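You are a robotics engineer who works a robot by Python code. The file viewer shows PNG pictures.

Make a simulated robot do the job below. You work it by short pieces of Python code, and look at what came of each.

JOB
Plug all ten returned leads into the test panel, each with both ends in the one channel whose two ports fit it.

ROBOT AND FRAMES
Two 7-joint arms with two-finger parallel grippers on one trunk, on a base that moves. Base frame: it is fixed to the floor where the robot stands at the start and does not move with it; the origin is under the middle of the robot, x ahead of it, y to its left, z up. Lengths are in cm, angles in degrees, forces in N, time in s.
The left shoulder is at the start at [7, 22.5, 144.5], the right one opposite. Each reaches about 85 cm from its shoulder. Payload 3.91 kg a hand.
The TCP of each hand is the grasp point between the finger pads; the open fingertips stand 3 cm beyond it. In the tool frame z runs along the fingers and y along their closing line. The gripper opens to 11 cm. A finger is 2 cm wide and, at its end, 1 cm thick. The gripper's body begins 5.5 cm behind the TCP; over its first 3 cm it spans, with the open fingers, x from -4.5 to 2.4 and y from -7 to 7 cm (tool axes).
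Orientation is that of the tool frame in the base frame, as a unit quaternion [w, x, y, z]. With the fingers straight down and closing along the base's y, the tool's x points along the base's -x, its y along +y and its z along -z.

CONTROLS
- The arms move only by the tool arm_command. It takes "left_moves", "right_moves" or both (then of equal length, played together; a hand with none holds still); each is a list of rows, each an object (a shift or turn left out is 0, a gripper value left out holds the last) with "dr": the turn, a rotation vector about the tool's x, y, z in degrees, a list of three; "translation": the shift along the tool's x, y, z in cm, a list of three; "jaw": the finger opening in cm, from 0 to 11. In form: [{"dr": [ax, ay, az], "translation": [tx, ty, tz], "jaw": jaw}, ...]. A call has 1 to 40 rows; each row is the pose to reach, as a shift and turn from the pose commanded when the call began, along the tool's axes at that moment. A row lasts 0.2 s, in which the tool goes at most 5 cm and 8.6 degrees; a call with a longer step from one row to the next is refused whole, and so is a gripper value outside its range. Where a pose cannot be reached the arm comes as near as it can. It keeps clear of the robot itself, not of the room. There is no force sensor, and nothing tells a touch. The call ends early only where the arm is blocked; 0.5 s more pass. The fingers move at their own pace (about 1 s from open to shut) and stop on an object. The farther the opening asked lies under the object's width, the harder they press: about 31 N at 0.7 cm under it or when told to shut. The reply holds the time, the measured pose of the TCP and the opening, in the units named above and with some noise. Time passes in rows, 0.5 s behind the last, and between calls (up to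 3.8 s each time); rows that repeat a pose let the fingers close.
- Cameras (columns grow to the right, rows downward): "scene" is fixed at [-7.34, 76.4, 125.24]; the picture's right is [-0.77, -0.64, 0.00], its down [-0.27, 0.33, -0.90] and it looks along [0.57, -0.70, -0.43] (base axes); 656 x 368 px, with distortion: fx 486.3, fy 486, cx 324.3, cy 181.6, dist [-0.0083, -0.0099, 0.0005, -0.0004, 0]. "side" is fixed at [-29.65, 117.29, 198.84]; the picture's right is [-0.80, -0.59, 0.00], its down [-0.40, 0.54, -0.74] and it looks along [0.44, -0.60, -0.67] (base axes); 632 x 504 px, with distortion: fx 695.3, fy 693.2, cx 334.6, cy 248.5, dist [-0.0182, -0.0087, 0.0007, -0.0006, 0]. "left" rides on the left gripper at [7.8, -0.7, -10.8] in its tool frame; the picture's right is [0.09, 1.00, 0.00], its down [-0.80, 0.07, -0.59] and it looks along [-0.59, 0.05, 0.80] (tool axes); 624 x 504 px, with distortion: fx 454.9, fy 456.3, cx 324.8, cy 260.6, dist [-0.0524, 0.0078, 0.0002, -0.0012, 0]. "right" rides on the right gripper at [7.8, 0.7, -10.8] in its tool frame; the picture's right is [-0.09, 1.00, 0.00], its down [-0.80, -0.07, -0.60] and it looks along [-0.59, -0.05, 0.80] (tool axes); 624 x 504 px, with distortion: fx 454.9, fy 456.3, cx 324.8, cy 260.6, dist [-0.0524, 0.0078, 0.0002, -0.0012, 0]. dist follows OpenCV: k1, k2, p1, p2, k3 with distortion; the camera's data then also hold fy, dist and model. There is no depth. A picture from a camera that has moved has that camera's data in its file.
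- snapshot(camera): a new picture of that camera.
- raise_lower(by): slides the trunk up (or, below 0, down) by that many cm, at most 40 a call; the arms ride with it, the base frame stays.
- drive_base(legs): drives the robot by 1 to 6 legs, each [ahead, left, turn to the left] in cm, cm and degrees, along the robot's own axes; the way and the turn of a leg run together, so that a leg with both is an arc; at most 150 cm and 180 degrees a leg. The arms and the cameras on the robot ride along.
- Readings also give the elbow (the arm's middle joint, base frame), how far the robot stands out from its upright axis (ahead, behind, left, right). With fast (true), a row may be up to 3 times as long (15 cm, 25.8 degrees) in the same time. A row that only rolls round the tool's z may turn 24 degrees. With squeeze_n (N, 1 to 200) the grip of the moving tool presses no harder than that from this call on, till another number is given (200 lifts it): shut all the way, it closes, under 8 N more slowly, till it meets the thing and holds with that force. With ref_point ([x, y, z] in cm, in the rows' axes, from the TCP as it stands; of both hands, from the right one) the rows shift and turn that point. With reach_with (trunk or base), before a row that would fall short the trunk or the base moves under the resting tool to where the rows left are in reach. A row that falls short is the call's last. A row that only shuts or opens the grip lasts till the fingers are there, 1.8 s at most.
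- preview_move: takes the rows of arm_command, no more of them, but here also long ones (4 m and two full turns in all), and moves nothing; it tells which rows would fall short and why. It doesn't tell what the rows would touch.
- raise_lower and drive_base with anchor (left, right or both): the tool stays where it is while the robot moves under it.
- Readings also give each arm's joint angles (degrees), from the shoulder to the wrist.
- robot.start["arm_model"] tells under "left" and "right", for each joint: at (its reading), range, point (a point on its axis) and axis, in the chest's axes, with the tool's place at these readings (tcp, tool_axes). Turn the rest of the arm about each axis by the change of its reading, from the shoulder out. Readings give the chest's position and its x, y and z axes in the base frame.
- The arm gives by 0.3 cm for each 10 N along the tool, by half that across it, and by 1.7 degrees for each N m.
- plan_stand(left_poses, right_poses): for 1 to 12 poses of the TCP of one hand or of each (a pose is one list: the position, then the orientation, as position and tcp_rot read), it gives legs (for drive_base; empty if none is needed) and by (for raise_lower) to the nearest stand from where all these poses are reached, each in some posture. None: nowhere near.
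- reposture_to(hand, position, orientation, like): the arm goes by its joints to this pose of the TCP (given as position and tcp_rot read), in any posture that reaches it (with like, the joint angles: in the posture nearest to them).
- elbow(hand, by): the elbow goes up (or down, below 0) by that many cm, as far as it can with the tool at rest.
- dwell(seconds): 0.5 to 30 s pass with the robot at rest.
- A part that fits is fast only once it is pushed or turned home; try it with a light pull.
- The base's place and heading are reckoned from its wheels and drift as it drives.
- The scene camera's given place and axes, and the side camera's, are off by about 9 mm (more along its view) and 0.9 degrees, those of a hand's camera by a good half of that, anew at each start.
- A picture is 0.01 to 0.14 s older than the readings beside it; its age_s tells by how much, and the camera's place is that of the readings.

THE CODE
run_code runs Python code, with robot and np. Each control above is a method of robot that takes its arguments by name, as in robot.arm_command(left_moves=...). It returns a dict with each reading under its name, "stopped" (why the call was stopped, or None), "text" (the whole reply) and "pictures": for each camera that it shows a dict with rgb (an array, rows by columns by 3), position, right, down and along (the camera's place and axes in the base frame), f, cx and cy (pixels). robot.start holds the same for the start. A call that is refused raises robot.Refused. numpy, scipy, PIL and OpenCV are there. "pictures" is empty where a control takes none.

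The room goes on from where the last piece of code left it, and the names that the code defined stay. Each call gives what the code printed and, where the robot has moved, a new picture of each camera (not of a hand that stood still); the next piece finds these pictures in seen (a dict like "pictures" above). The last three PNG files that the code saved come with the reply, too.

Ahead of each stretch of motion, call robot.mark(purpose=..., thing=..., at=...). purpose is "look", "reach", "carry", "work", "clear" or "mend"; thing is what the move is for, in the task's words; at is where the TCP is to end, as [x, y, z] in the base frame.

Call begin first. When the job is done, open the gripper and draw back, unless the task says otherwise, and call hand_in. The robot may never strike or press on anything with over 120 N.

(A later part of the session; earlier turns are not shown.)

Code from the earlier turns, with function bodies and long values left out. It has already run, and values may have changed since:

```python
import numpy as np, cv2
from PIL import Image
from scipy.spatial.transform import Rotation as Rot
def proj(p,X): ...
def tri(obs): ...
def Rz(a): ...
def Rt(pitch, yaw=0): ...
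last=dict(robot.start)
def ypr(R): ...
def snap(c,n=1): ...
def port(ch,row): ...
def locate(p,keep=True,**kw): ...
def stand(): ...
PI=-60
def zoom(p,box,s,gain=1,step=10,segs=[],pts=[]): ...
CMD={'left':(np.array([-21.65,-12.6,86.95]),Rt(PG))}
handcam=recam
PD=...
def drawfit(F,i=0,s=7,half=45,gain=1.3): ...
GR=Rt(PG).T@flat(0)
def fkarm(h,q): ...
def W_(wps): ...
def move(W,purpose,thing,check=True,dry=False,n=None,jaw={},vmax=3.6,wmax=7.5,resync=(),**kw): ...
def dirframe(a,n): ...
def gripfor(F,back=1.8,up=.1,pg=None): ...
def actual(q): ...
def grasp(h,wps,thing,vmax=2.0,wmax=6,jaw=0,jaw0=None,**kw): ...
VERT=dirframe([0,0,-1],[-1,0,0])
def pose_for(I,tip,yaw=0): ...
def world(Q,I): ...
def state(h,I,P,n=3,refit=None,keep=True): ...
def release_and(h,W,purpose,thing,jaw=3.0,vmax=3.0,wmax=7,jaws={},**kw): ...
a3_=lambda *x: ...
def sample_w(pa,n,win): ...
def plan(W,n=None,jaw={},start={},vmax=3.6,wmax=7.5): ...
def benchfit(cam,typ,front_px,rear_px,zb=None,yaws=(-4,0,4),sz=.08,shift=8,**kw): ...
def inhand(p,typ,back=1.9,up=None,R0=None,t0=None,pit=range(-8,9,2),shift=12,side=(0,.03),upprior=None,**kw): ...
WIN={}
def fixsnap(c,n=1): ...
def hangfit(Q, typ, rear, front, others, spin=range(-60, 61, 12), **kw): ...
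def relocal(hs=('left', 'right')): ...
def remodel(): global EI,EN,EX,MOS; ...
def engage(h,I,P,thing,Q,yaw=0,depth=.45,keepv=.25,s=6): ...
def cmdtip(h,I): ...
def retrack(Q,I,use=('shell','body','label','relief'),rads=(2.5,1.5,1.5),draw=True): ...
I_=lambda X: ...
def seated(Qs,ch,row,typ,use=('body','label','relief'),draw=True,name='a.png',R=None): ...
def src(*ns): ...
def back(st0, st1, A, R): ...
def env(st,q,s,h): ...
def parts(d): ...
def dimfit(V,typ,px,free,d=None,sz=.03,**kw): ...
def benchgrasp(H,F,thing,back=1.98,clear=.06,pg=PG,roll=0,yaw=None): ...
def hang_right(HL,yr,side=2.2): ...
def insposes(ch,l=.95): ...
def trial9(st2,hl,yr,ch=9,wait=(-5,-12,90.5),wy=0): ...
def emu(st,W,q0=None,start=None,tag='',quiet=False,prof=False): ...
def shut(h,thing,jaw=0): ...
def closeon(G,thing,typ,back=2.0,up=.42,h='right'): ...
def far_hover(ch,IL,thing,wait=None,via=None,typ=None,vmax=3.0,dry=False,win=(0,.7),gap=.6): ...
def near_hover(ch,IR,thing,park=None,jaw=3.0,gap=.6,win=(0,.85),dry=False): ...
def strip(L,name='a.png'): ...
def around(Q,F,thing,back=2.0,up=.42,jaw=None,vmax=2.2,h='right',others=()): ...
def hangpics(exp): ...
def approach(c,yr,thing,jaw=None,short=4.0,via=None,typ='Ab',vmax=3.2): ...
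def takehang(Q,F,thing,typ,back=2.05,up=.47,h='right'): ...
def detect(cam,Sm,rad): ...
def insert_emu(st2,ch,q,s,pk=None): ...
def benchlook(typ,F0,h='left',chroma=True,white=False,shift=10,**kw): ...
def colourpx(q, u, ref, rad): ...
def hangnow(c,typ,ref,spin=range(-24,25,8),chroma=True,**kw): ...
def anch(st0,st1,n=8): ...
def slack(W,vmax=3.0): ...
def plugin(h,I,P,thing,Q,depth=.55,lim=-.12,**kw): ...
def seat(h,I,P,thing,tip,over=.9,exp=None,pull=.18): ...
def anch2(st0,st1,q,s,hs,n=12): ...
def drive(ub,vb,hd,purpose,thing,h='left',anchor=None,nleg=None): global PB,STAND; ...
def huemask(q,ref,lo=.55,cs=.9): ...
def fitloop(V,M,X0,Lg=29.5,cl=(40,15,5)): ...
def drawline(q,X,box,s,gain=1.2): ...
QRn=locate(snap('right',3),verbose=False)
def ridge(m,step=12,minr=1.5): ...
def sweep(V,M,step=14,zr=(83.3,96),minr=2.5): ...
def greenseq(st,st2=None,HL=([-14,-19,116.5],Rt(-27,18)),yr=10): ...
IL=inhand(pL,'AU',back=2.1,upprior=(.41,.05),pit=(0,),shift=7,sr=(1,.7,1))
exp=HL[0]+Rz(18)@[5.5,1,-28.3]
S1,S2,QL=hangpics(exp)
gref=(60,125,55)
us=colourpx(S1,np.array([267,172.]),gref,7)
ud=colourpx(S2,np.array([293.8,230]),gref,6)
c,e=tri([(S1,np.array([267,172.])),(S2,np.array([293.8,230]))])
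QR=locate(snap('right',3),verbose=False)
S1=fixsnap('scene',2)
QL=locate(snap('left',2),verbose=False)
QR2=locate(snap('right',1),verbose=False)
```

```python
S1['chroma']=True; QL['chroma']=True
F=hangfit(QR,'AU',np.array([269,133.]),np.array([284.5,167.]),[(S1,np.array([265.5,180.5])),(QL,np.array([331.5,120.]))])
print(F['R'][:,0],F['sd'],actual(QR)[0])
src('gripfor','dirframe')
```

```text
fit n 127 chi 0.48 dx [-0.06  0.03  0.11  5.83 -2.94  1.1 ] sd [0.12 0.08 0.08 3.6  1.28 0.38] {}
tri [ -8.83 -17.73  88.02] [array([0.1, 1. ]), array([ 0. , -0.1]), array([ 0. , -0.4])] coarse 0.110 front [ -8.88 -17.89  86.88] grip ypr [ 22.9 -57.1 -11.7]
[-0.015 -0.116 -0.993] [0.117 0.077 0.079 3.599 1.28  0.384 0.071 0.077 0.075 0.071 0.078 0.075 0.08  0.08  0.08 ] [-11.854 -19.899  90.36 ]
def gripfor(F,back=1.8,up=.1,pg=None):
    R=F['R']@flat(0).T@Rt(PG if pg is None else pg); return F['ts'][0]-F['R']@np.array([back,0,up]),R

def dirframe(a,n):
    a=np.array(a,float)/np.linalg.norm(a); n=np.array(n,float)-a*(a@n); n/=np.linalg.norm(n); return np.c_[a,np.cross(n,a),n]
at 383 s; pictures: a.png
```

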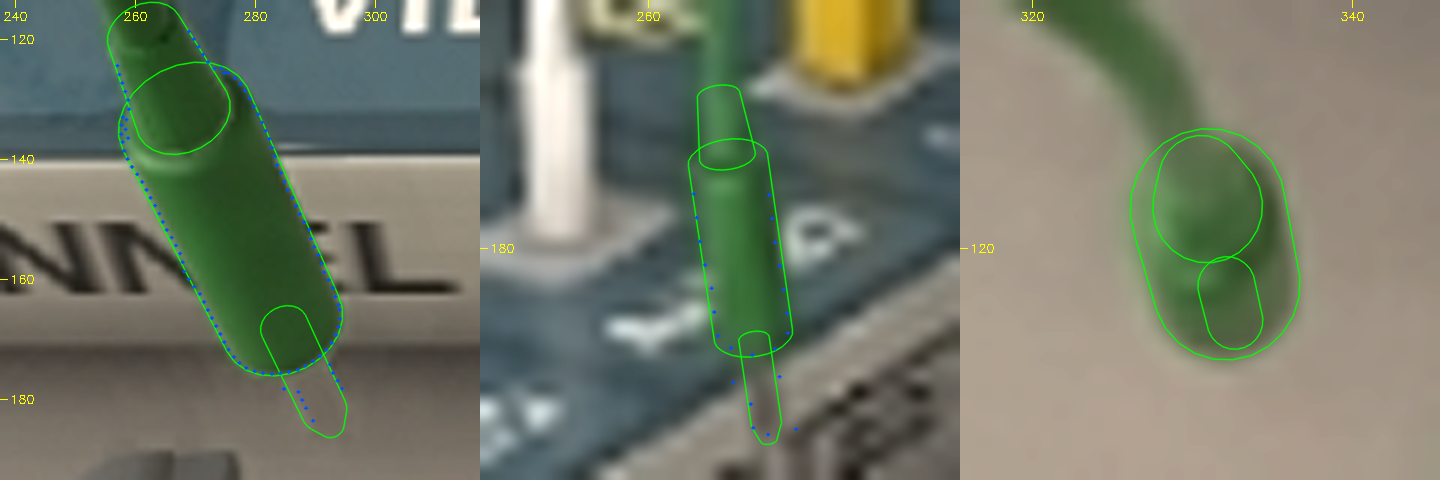

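```python
def takehang(Q,F,thing,typ,back=2.05,up=.47,h='right',pre=None):
    A,R=gripfor(F,back,up); CMD[h]=actual(Q); n=F['R'][:,2]
    grasp(h,([(A+n*pre+[0,0,.5],R)] if pre else [])+[(A+n*1.5+[0,0,.15],R),(A,R)],thing,vmax=1.5)
    p=snap(h,3); p['whiteplug']=F['views'][0].get('whiteplug'); Q=locate(p,verbose=False) or handcam(p); A2,R2=actual(Q); e=GR.T@(R2.T@(F['ts'][0]-A2)); print('expected',e.round(2),'pitch %.1f'%np.degrees(Rot.from_matrix(GR.T@R2.T@F['R']).as_rotvec())[1])
    I=inhand(p,typ,back=e[0],up=e[2],pit=(-4,-2,0,2,4),shift=7,upprior=(e[2],.07)); Image.fromarray(drawfit(I,0,6,40,1.6)).save('b.png'); CMD[h]=(A2,R2); return I,Q
F['R']=dirframe(F['R'][:,0],Rz(8)@[-1,0,0])
IR,QR=takehang(QR,F,'green lead','AU',back=2.12,up=.55,pre=2.6)
```

```text
right apex [ -8.11 -17.71  89.14] ypr [ 18.  -57.8 -12.2] cmd [ -8.31 -17.56  88.96] gap 0.76 q [23, 24, -76, 95, 26, -39, -151] elbow [-53. -42. 107.] t 384.9 zc 132.84
expected [ 2.29 -0.17  0.66] pitch -0.2
fit n 33 chi 0.51 dx [ 0.06 -0.    0.01 -0.01  0.04  0.45] sd [0.12 0.02 0.05 1.   1.04 0.41] {}
in hand: front/side/up [ 2.351 -0.001  0.671] rot [-0.01  0.04  0.45] tip [3.711 0.01  0.67 ] coarse 0.120 (0, 0, 0)
at 385 s; pictures: scene, right, side, b.png
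```

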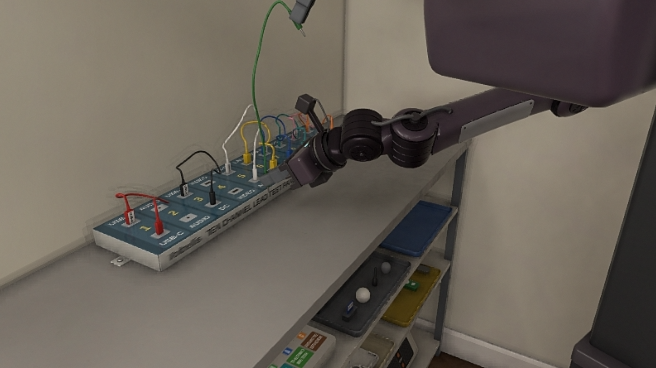

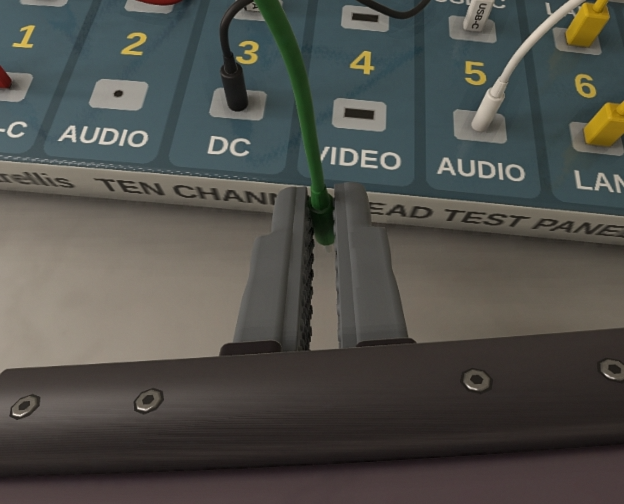

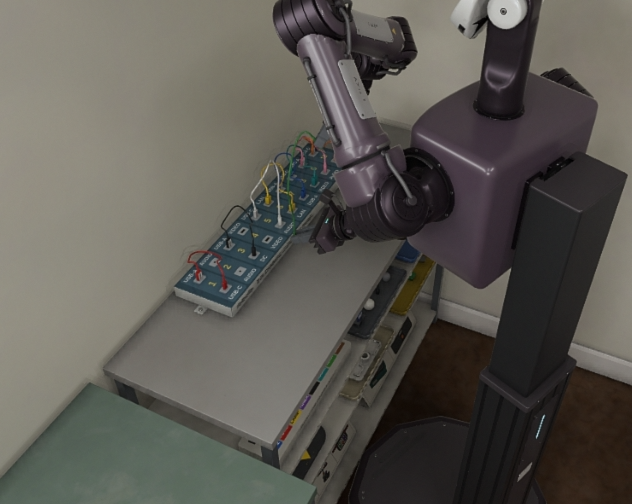

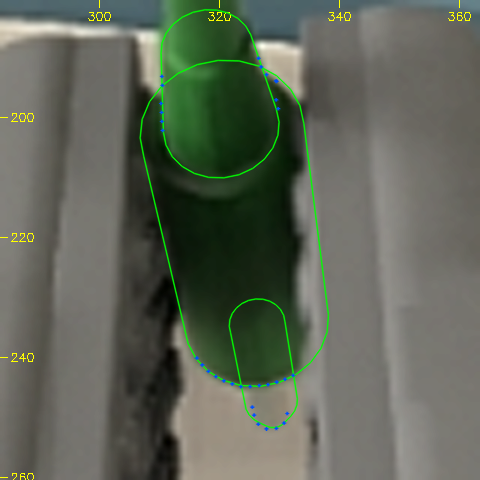

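```python
v=-6.4
far_hover(2,IL,'green lead',via=[-3,v-1,104],win=(0,.6),gap=.7,dry=True)
P=port(2,1); hv=pose_for(IL,P+[-.35,0,.7]); dn=pose_for(IL,P+[0,0,-2.1])
W={'left':W_([([-3,v-1,104],Rt(-54,6)),(hv[0]+[-1.5,0,4],hv[1]),hv,dn,(dn[0]+[-2.5,0,3],hv[1]),([-3,v+7,92.5],Rt(-48,-8)),([-9,v+14,96],Rt(-20,-5))])}
emu(stand(),W)
m=plan(W,38,{},CMD,6,10); r=robot.preview_move(**m); print(r['text'])
print({k:v_ for k,v_ in r.items() if k not in('text','pictures')})
```

```text
| l err 0.4 m  0 v>-27.0 u<7.3 q[85, 14, -146, 82, -37, -57, 5] elb[-15, 9, 129] | r err 0.0 m 24 v>-52.9 u<-5.0 q[24, 21, -72, 91, 25, -39, -143] elb[-52, -42, 107] | apart 3.4 at 1.00
rows 15 every row is in reach
 | l err 3.7 m  0 v>-27.0 u<7.6 q[106, 71, -129, 127, -60, -28, -24] elb[-24, 35, 135] | apart 1.8 at 0.60
every row is in reach
{'stopped': None, 'every row is in reach': ''}
at 385 s; pictures: scene, side
```

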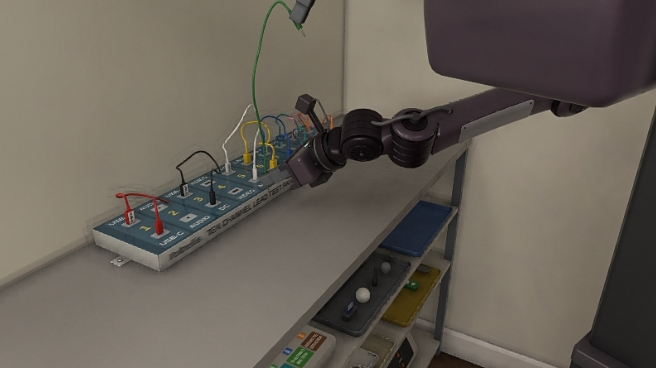

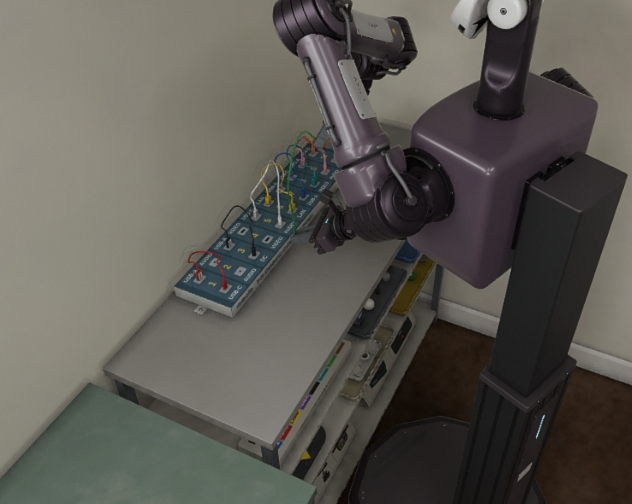

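```python
P,QL=far_hover(2,IL,'green lead',via=[-3,v-1,104],win=(0,.6),gap=.7)
print(last['left_joint angles'],last['left_finger_gap'],last['right_finger_gap'])
```

```text
| l err 0.4 m  0 v>-27.0 u<7.3 q[85, 14, -146, 82, -37, -57, 5] elb[-15, 9, 129] | r err 0.0 m 24 v>-52.9 u<-5.0 q[24, 21, -72, 91, 25, -39, -143] elb[-52, -42, 107] | apart 3.4 at 1.00
left apex [ 7.21 -6.74 87.47] ypr [  0.3 -59.8  -0.3] cmd [ 7.24 -6.4  87.28] gap 0.75 q [87, 13, -146, 83, -39, -57, 7] elbow [-15.   8. 129.] t 388.9 zc 132.57
right apex [ -5.04 -20.72  90.32] ypr [  0.5 -59.7  -0.3] cmd [ -5.  -20.4  90.5] gap 0.76 q [24, 22, -71, 92, 25, -39, -144] elbow [-53. -42. 106.] t 388.9 zc 132.57
pnp left n 77+236/313 rms 0.15 dx [ 0.    0.2   0.01 -0.02 -0.01 -0.05] sd [0.03 0.02 0.02]
tip-port [-0.365 -0.125  0.877] tilt [-0.13  0.01 -0.12]
[87.0, 13.2, -146.5, 83.4, -39.0, -57.1, 7.4] 0.75 0.76
at 389 s; pictures: scene, right, left, side, a.png
```

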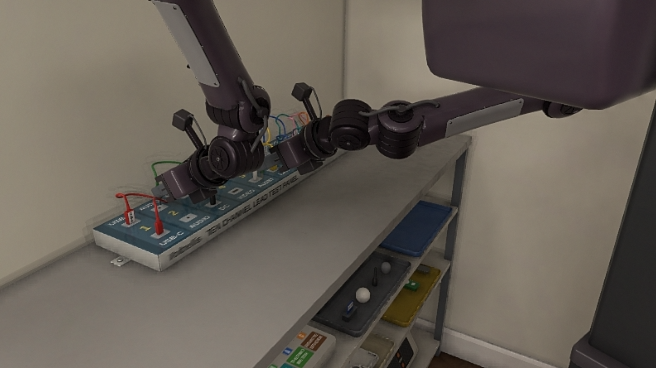

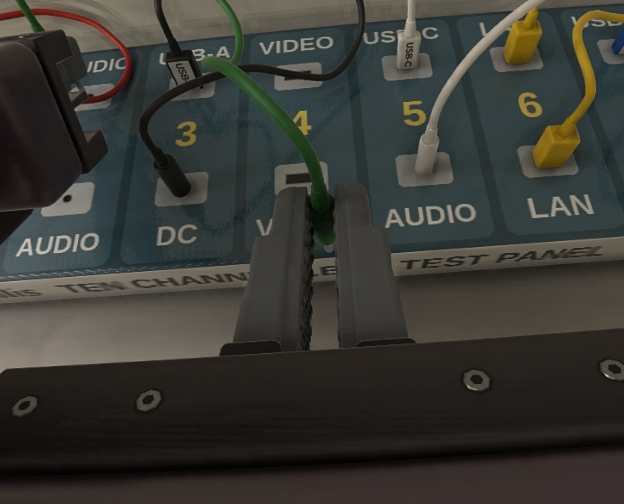

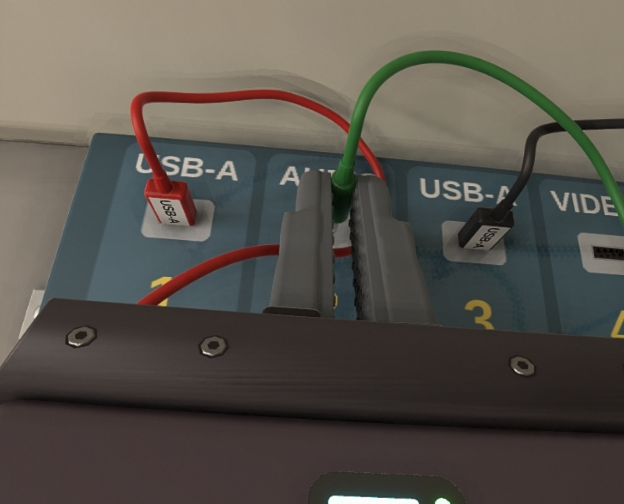

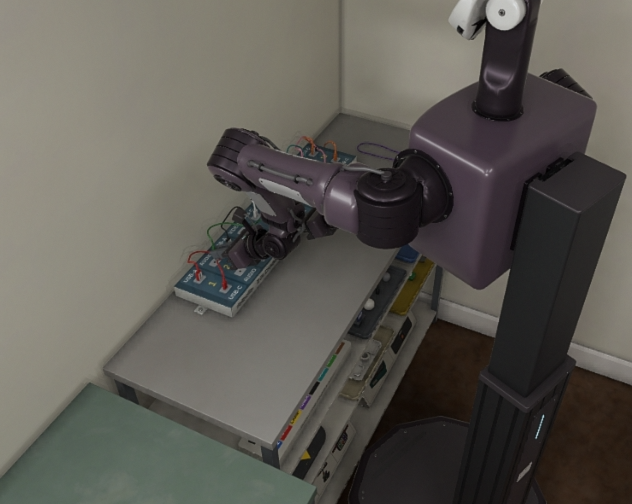

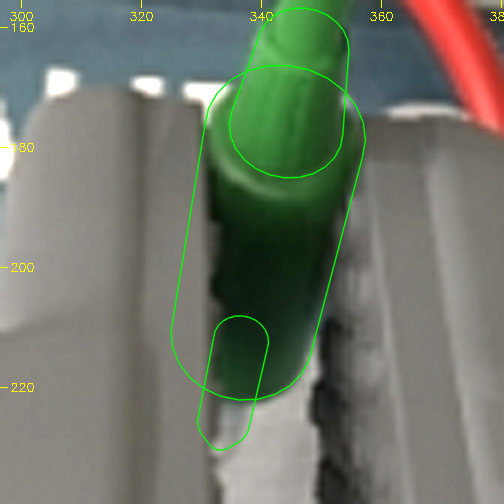

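```python
q=np.array(last['left_joint angles']); t,Rc,Pj,Ax=fkarm('left',q); J=np.vstack([np.cross(Ax,t-Pj).T,20*Ax.T]); J6=np.delete(J,2,1)
print('sv',np.linalg.svd(J)[1].round(1),np.linalg.svd(J6)[1].round(1)); nv=np.linalg.svd(J)[2][-1]; print('null',nv.round(2)); dq=np.degrees(np.linalg.solve(J6,[0,0,-3,0,0,0])); print('dq for 3 cm down',dq.round(1))
if np.abs(dq).max()<12: QL,tip,ok=plugin('left',IL,P,'green lead',QL,depth=.6,lim=-.17)
```

```text
sv [87.6 77.  31.9 15.6 14.2  6.8] [87.3 63.1 28.1 15.4 13.7  4.1]
null [ 0.16 -0.4  -0.41 -0.04 -0.27  0.25  0.71]
dq for 3 cm down [-5.  -0.6 -5.2  4.6 -0.7 -3.8]
pnp left n 67+213/281 rms 0.16 dx [-0.01  0.17  0.01 -0.03 -0.01  0.01] sd [0.03 0.02 0.02]
tip-port [ 0.031  0.028 -0.438] tilt [-0.22 -0.15 -0.13]
commanded tip [ 0.   -0.01 -0.6 ] short by [0.03 0.04 0.16] gap 0.75 t 390.5
pnp left n 62+201/263 rms 0.17 dx [ 0.    0.16 -0.04 -0.02 -0.02 -0.06] sd [0.03 0.02 0.02]
tip-port [ 0.163  0.02  -1.205] tilt [-0.14 -1.46  0.14]
commanded tip [ 0.   -0.01 -2.16] short by [0.16 0.03 0.96] gap 0.75 t 392.2
pnp left n 62+211/274 rms 0.18 dx [ 0.09  0.1  -0.06  0.01 -0.    0.09] sd [0.03 0.02 0.02]
tip-port [ 0.083  0.023 -1.206] tilt [-0.18  0.1  -0.32]
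commanded tip [ 0.11  0.01 -1.02] short by [-0.03  0.01 -0.18] gap 0.75 t 393.1
HOLDS body front above panel 0.15
at 393 s; pictures: scene, left, side, b.png, a.png
```

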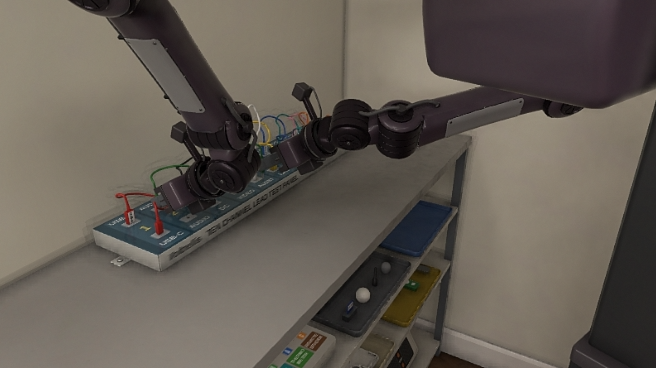

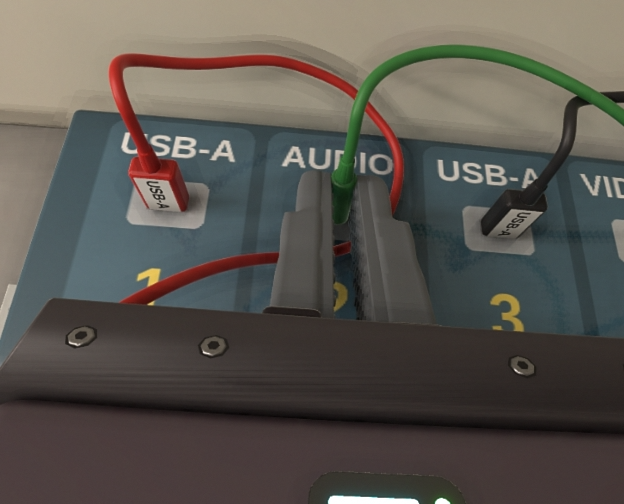

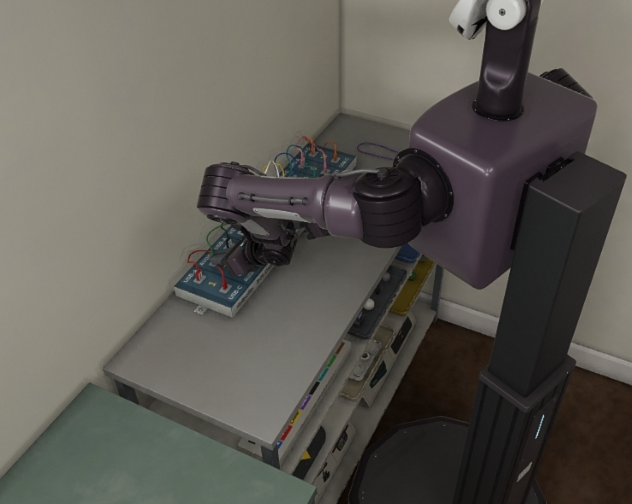

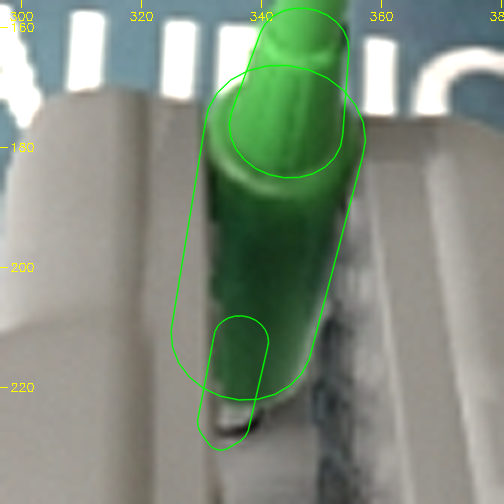

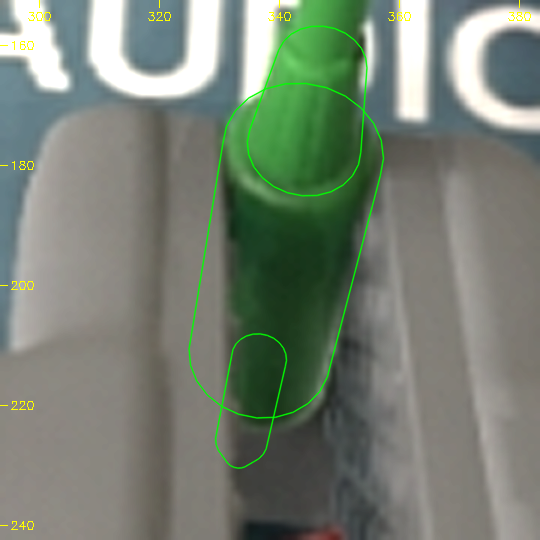

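```python
def near_hover(ch,IR,thing,park=None,jaw=3.0,gap=.6,win=(0,.85),dry=False,first=(-3,.4,1.2),via=None,winr=(.35,1)):
    P=port(ch,0); v=P[1]; hv=pose_for(IR,P+[-.3,0,gap]); a0=CMD['left'][0]; b0,S0=CMD['right']
    W={'right':(via or [([-4.3,v-4.2,max(90,hv[0][2]+2.3)],Rt(PI,ypr(S0)[0]/3))])+[hv],'left':[(a0+first,Rt(PI))]+park}
    WIN.clear(); WIN.update(left=win,right=winr); emu(stand(),W)
    try:
        if dry: return move(W,'carry',thing,vmax=3.2,wmax=7,dry=True)
        release_and('left',W,'carry',thing,jaw=jaw,vmax=3.2)
    finally: WIN.clear()
    Q,tip=state('right',IR,P); Rw,tw,tip=world(Q,IR); Image.fromarray(drawfit(dict(views=[Q],R=Rw,ts=[tw],d=IR['d']),0,6,42,1.7)).save('a.png'); return P,Q
print(last['left_joint angles'])
for pk in ([([0,v+4,94.5],Rt(-45,-4)),([-7,9.5,97.5],Rt(-15,0))],[([1,v+3,94],Rt(-38,-4)),([-5,9.5,97.5],Rt(-10,-8))],[([2,v+2,93.5],Rt(-35,0)),([-6,9.5,97.5],Rt(0,0))]):
    near_hover(2,IR,'green lead',park=pk,jaw=2.4,gap=.7,win=(0,.7),dry=True,first=(-2,.1,2.2))
QRw=locate(snap('right',3),verbose=False); Image.fromarray(zoom(QRw,(0,0,450,280),3,1.5,50)).save('a.png')
```

```text
[78.4, 22.9, -136.2, 80.7, -22.1, -62.1, -18.7]
 | r err 0.0 m 16 v>-48.2 u<0.4 q[30, -7, -80, 60, 31, -37, -141] elb[-45, -29, 107] | l err 0.0 m 11 v>-12.1 u<7.4 q[99, 73, -115, 122, -69, -20, -23] elb[-24, 36, 133] | apart 2.7 at 0.00
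rows 14 every row is in reach
 | r err 0.0 m 16 v>-48.2 u<0.4 q[30, -7, -80, 60, 31, -37, -141] elb[-45, -29, 107] | l err 0.0 m 11 v>-12.1 u<7.4 q[98, 71, -112, 114, -70, -12, -36] elb[-24, 35, 133] | apart 2.7 at 0.00
rows 16 every row is in reach
 | r err 0.0 m 16 v>-48.2 u<0.4 q[30, -7, -80, 60, 31, -37, -141] elb[-45, -29, 107] | l err 0.0 m  5 v>-12.1 u<7.3 q[91, 66, -103, 106, -79, -3, -29] elb[-22, 33, 133] | apart 2.8 at 0.00
rows 18 every row is in reach
at 393 s; pictures: scene, side, a.png
```

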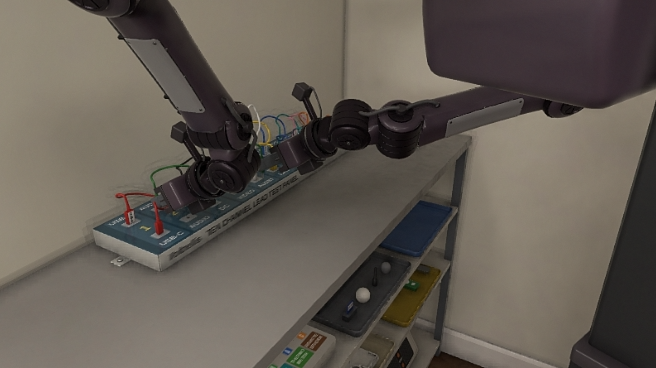

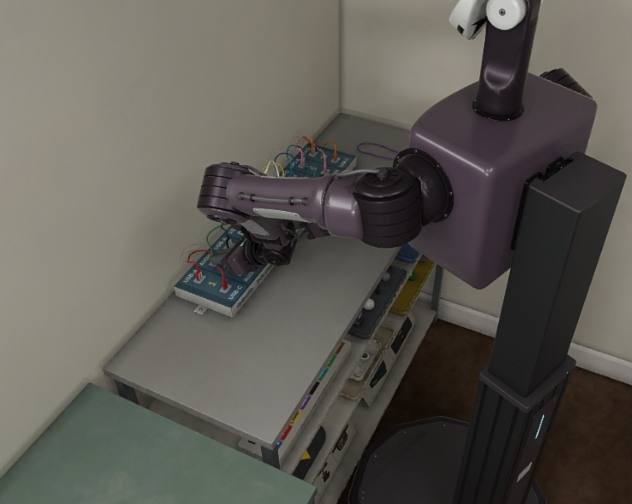

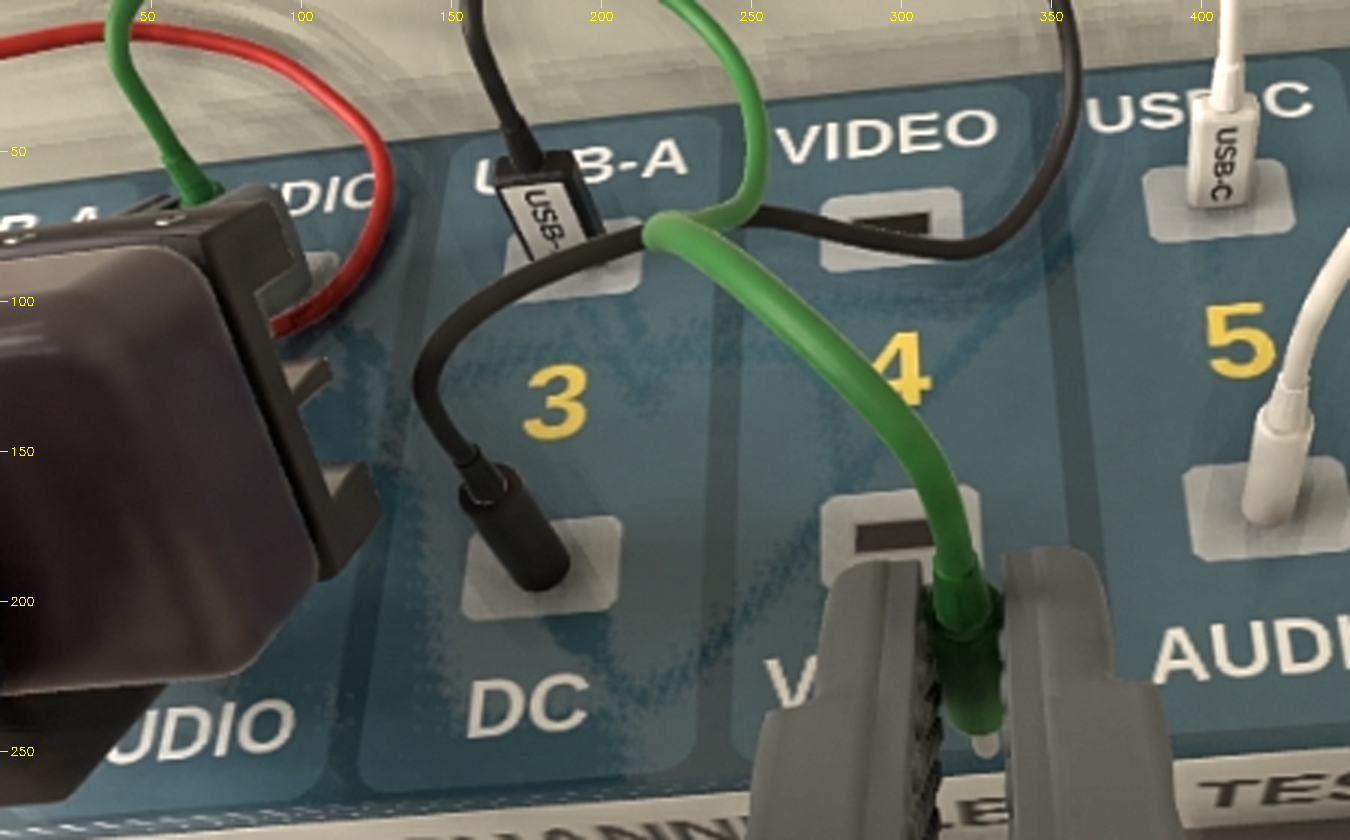

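```python
P,QR=near_hover(2,IR,'green lead',park=[([0,v+4,94.5],Rt(-45,-4)),([-7,9.5,97.5],Rt(-15,0))],jaw=2.4,gap=.7,win=(0,.7),first=(-2,.1,2.2))
Fs=seated([dict(QR,chroma=True)],2,1,'AU',name='b.png',use=('body','relief'))
```

```text
| r err 0.0 m 16 v>-48.2 u<0.4 q[30, -7, -80, 60, 31, -37, -141] elb[-45, -29, 107] | l err 0.0 m 11 v>-12.1 u<7.4 q[99, 73, -115, 122, -69, -20, -23] elb[-24, 36, 133] | apart 2.7 at 0.00
right apex [ 0.37 -6.62 87.43] ypr [ -0.6 -59.8   0.7] cmd [ 0.37 -6.42 87.61] gap 0.76 q [28, -6, -78, 61, 31, -36, -143] elbow [-45. -29. 107.] t 397.3 zc 132.63
left apex [-6.86  9.42 97.7 ] ypr [ -0.2 -14.9   0.1] cmd [-7.   9.5 97.5] gap 2.42 q [101, 72, -116, 122, -70, -20, -22] elbow [-24.  36. 134.] t 397.3 zc 132.63
pnp right n 154+450/604 rms 0.14 dx [-0.02  0.15  0.   -0.05 -0.04  0.03] sd [0.01 0.01 0.01]
tip-port [-0.311 -0.065  0.508] tilt [-0.14  0.03  0.06]
seated 2 1 AU front [0.001 0.013 0.306] sd 0.028 tilt [-0. -0. -0.]
at 397 s; pictures: scene, right, left, side, a.png, b.png
```

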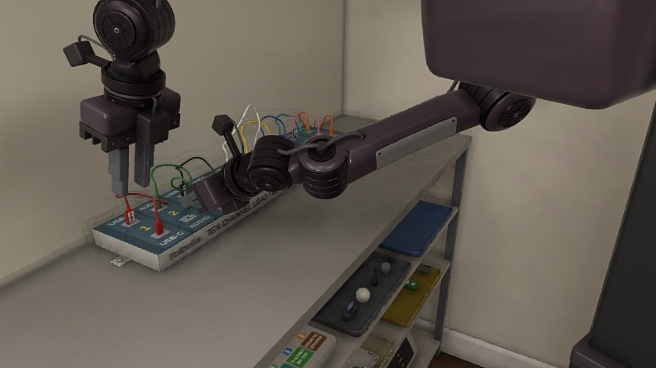

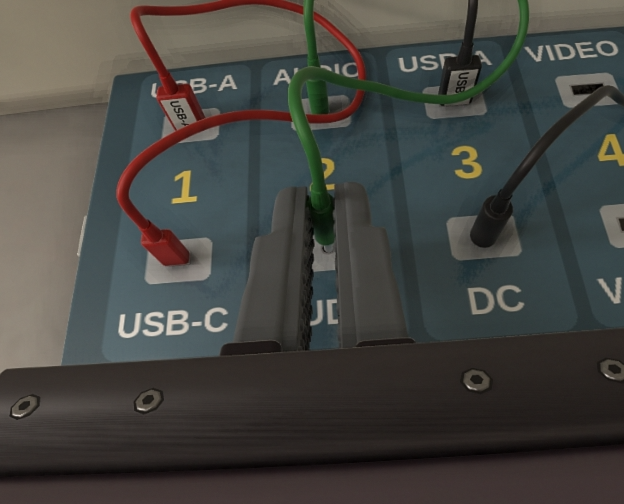

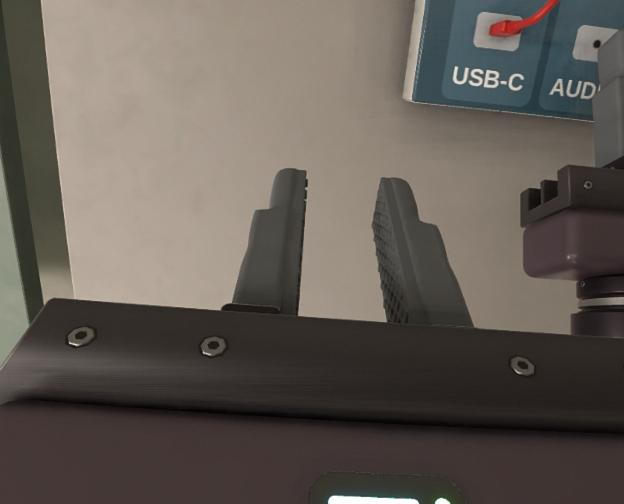

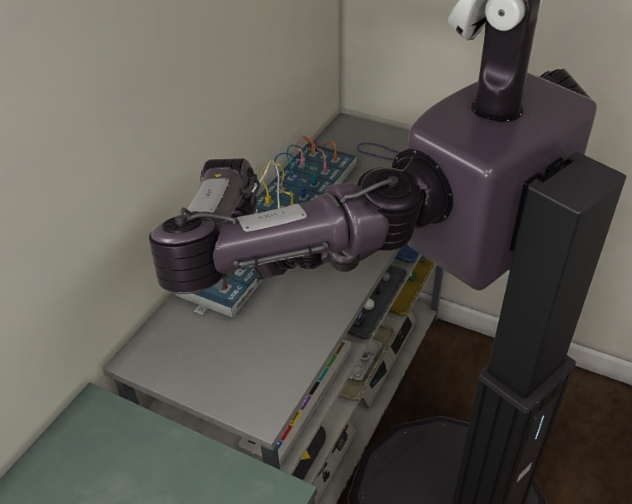

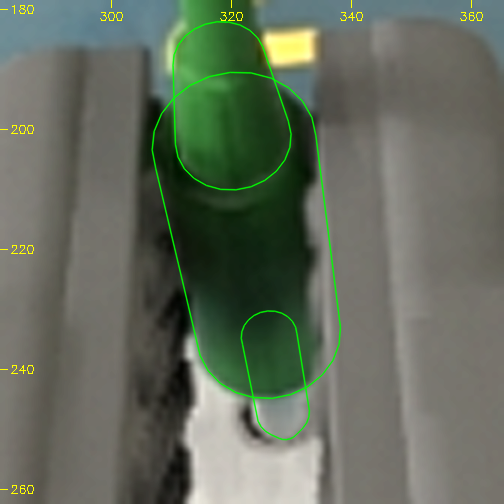

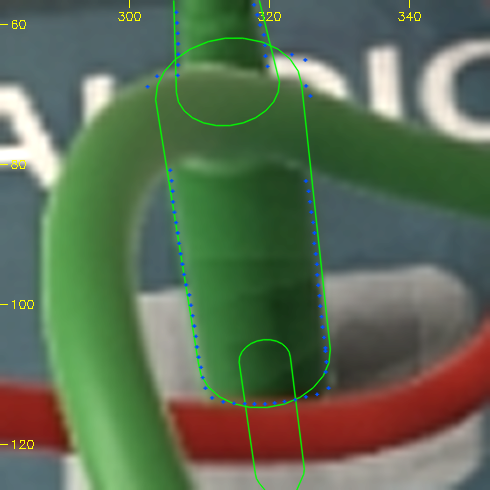

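```python
QR,tip,ok=plugin('right',IR,P,'green lead',QR,depth=.6,lim=-.17)
```

```text
pnp right n 144+415/560 rms 0.14 dx [ 0.01  0.13  0.02 -0.06  0.04  0.05] sd [0.01 0.01 0.01]
tip-port [ 0.064  0.    -0.433] tilt [-0.21 -0.31 -0.06]
commanded tip [ 0.   -0.01 -0.6 ] short by [0.06 0.01 0.17] gap 0.76 t 398.9
pnp right n 135+407/542 rms 0.16 dx [-0.02  0.03 -0.01 -0.03 -0.   -0.06] sd [0.01 0.01 0.01]
tip-port [ 0.079  0.004 -1.466] tilt [-0.13 -0.89 -0.09]
commanded tip [ 0.   -0.01 -2.16] short by [0.08 0.01 0.69] gap 0.76 t 400.4
pnp right n 132+405/538 rms 0.16 dx [-0.06  0.15  0.02 -0.02  0.02  0.03] sd [0.01 0.01 0.01]
tip-port [ 0.067  0.001 -1.467] tilt [-0.32  0.03  0.06]
commanded tip [ 0.06  0.   -1.29] short by [ 0.01  0.   -0.18] gap 0.76 t 401.1
HOLDS body front above panel -0.11
at 401 s; pictures: scene, right, side, b.png, a.png
```

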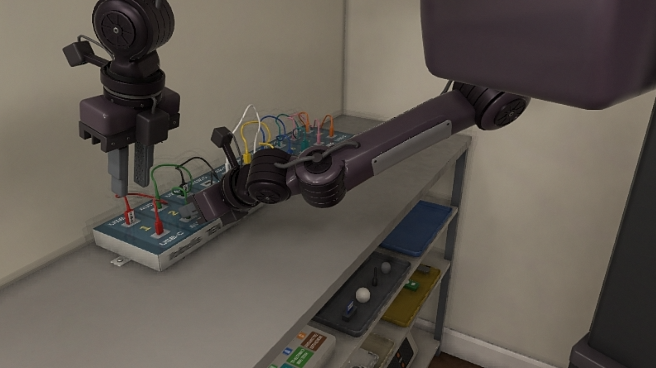

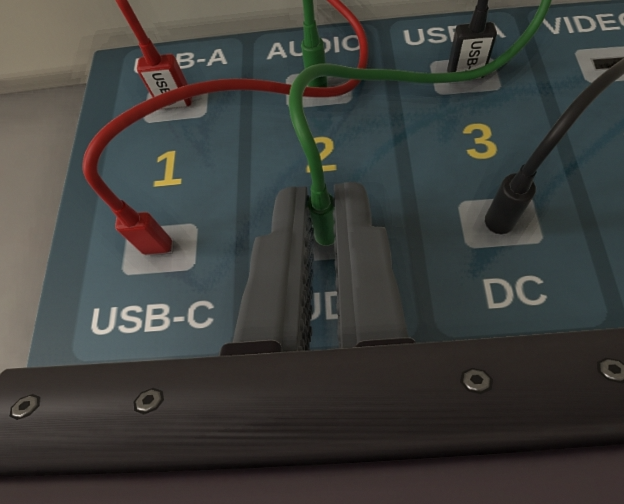

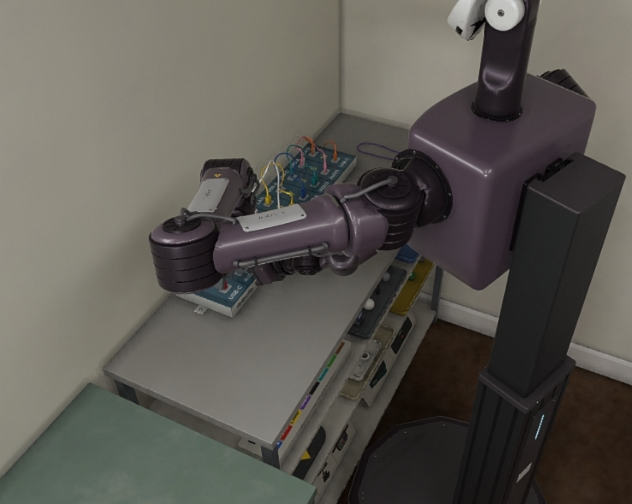

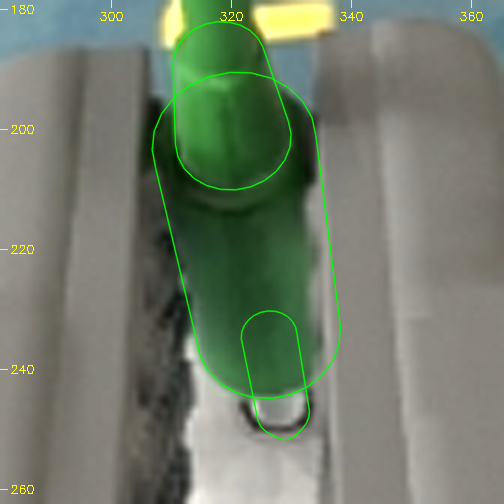

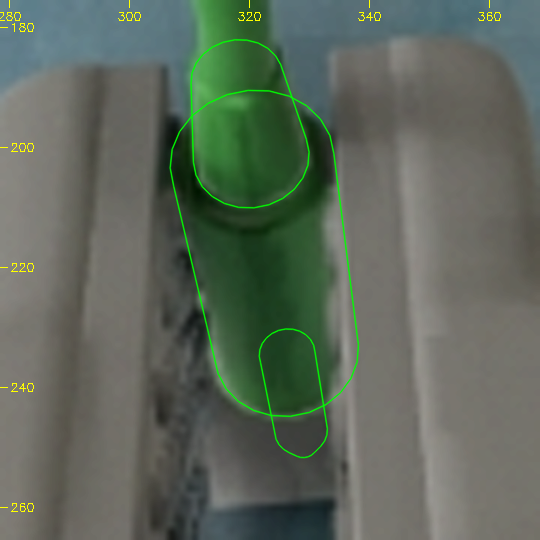

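```python
QRg=locate(snap('right',4),verbose=False); QRg['chroma']=True; S1=fixsnap('scene',6); S1['chroma']=True
L=[]
for z in (.1,.3):
    Fx=dict(views=[QRg,S1],R=VERT,ts=[port(2,1)+[0,0,z]]*2,d=PD['AU']); L.append(np.hstack([drawfit(Fx,0,8,40,1.7),drawfit(Fx,1,20,16,1.7)]))
Image.fromarray(np.vstack(L)).save('a.png')
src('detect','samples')
```

```text
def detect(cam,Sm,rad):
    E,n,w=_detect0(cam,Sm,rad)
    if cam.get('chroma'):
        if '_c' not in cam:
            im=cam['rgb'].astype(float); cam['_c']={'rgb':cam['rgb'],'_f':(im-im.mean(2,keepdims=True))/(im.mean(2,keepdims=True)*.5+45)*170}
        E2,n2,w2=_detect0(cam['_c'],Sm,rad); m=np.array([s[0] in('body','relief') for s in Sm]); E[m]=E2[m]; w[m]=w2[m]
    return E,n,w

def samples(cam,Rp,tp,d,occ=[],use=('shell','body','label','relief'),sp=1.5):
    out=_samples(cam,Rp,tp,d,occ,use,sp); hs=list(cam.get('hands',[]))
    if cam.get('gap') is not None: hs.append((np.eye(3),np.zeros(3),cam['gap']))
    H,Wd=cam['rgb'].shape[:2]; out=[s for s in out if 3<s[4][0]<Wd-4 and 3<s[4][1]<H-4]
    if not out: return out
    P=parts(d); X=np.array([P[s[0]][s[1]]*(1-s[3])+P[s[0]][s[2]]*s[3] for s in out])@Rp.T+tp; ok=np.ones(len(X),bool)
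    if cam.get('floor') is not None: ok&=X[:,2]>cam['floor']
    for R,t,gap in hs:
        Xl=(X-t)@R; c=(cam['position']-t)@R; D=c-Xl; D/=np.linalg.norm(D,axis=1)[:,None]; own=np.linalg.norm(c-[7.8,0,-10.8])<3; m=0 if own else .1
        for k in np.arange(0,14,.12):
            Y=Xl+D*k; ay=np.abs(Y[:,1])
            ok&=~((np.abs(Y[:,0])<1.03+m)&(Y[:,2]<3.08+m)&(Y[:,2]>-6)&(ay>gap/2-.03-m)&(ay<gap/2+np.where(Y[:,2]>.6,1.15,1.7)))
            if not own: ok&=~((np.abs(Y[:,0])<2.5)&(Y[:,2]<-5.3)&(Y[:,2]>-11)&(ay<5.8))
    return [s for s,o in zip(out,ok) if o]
at 401 s; pictures: a.png
```

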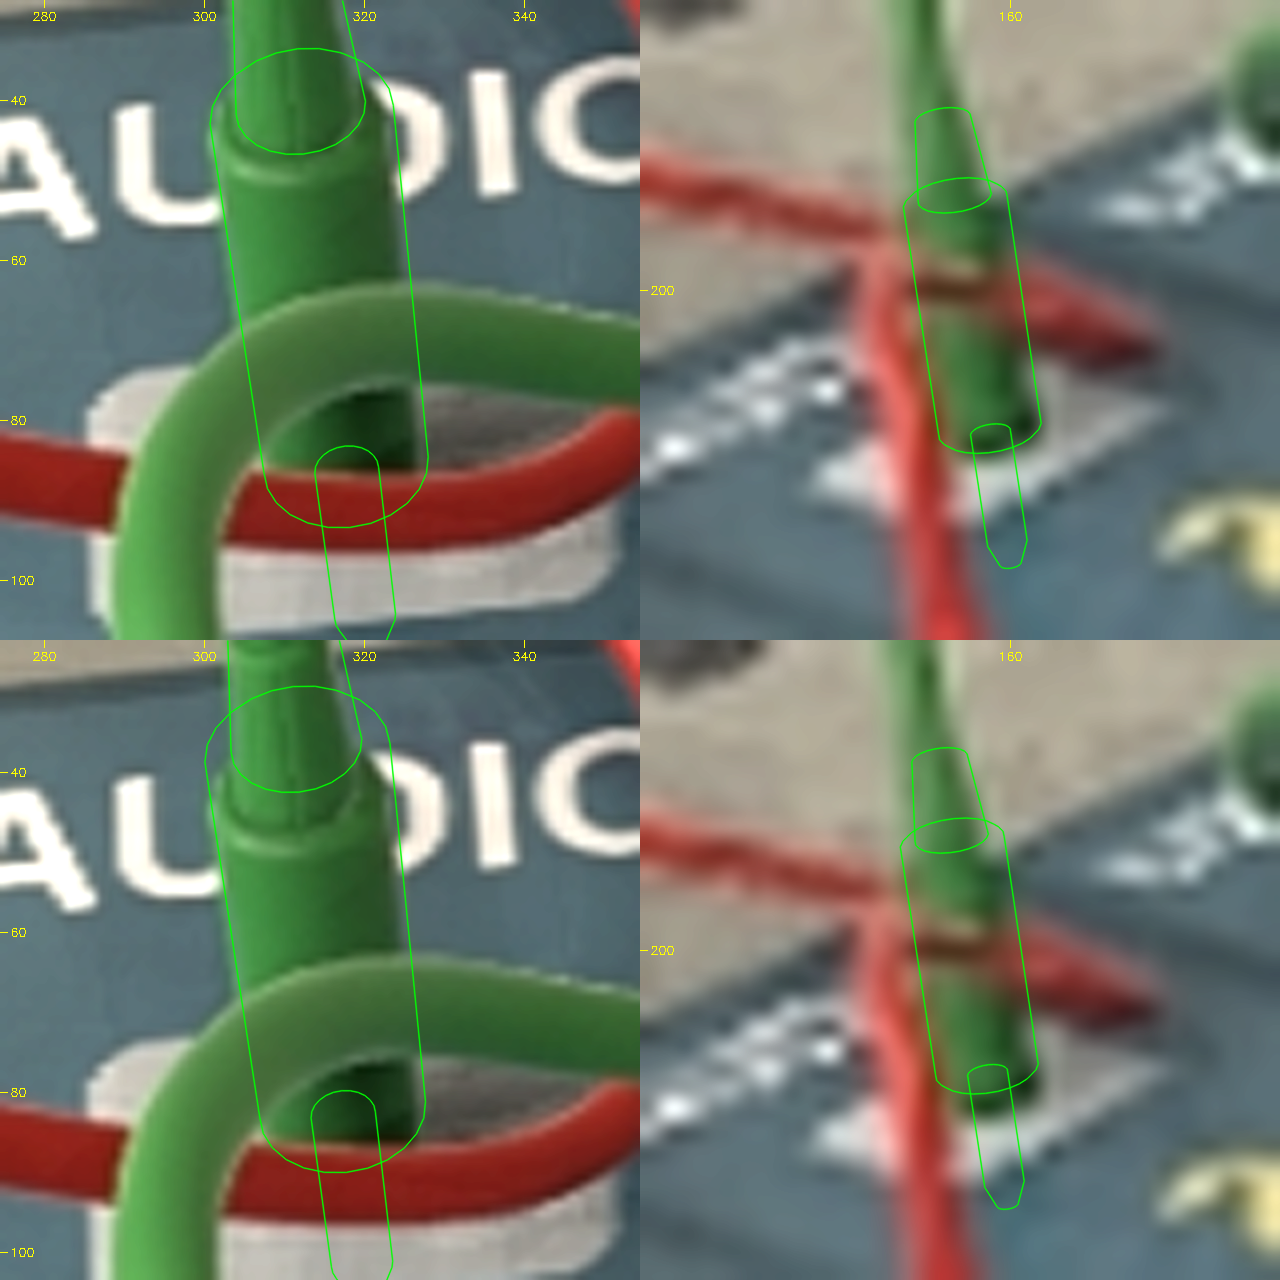

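```python
S2=fixsnap('side',4)
def darkmask(q,k=.5):
    g=q['rgb'].astype(float); bg=cv2.medianBlur(q['rgb'],21).astype(float).mean(2); ch=g.max(2)-g.min(2)
    return (g.mean(2)<np.minimum(bg*.75,62))&(ch<16)
V=[QRw,QRn,S1,QRg]; Mb=[darkmask(q) for q in V]
strip([np.where(m[...,None],(255,0,0),q['rgb']).astype(np.uint8)[:260] for q,m in zip(V[:2],Mb)]); Image.open('a.png').save('b.png')
u=proj(S1,[port(4,1)])[0].astype(int); a=zoom(S1,(u[0]-45,u[1]-40,u[0]+45,u[1]+35),8,1.7,10,pts=proj(S1,[port(4,1),port(4,0)])); u=proj(S2,[port(4,1)])[0].astype(int); b=zoom(S2,(u[0]-45,u[1]-40,u[0]+45,u[1]+35),8,1.7,10,pts=proj(S2,[port(4,1),port(4,0)])); strip([a,b])
print([q['position'].round(1) for q in V])
```

```text
[array([-13.4, -21.4, 103.2]), array([ -8.1, -13.5,  98. ]), array([-58.7,  46.7, 124.6]), array([-7.6, -7.2, 98.3])]
at 401 s; pictures: b.png, a.png
```

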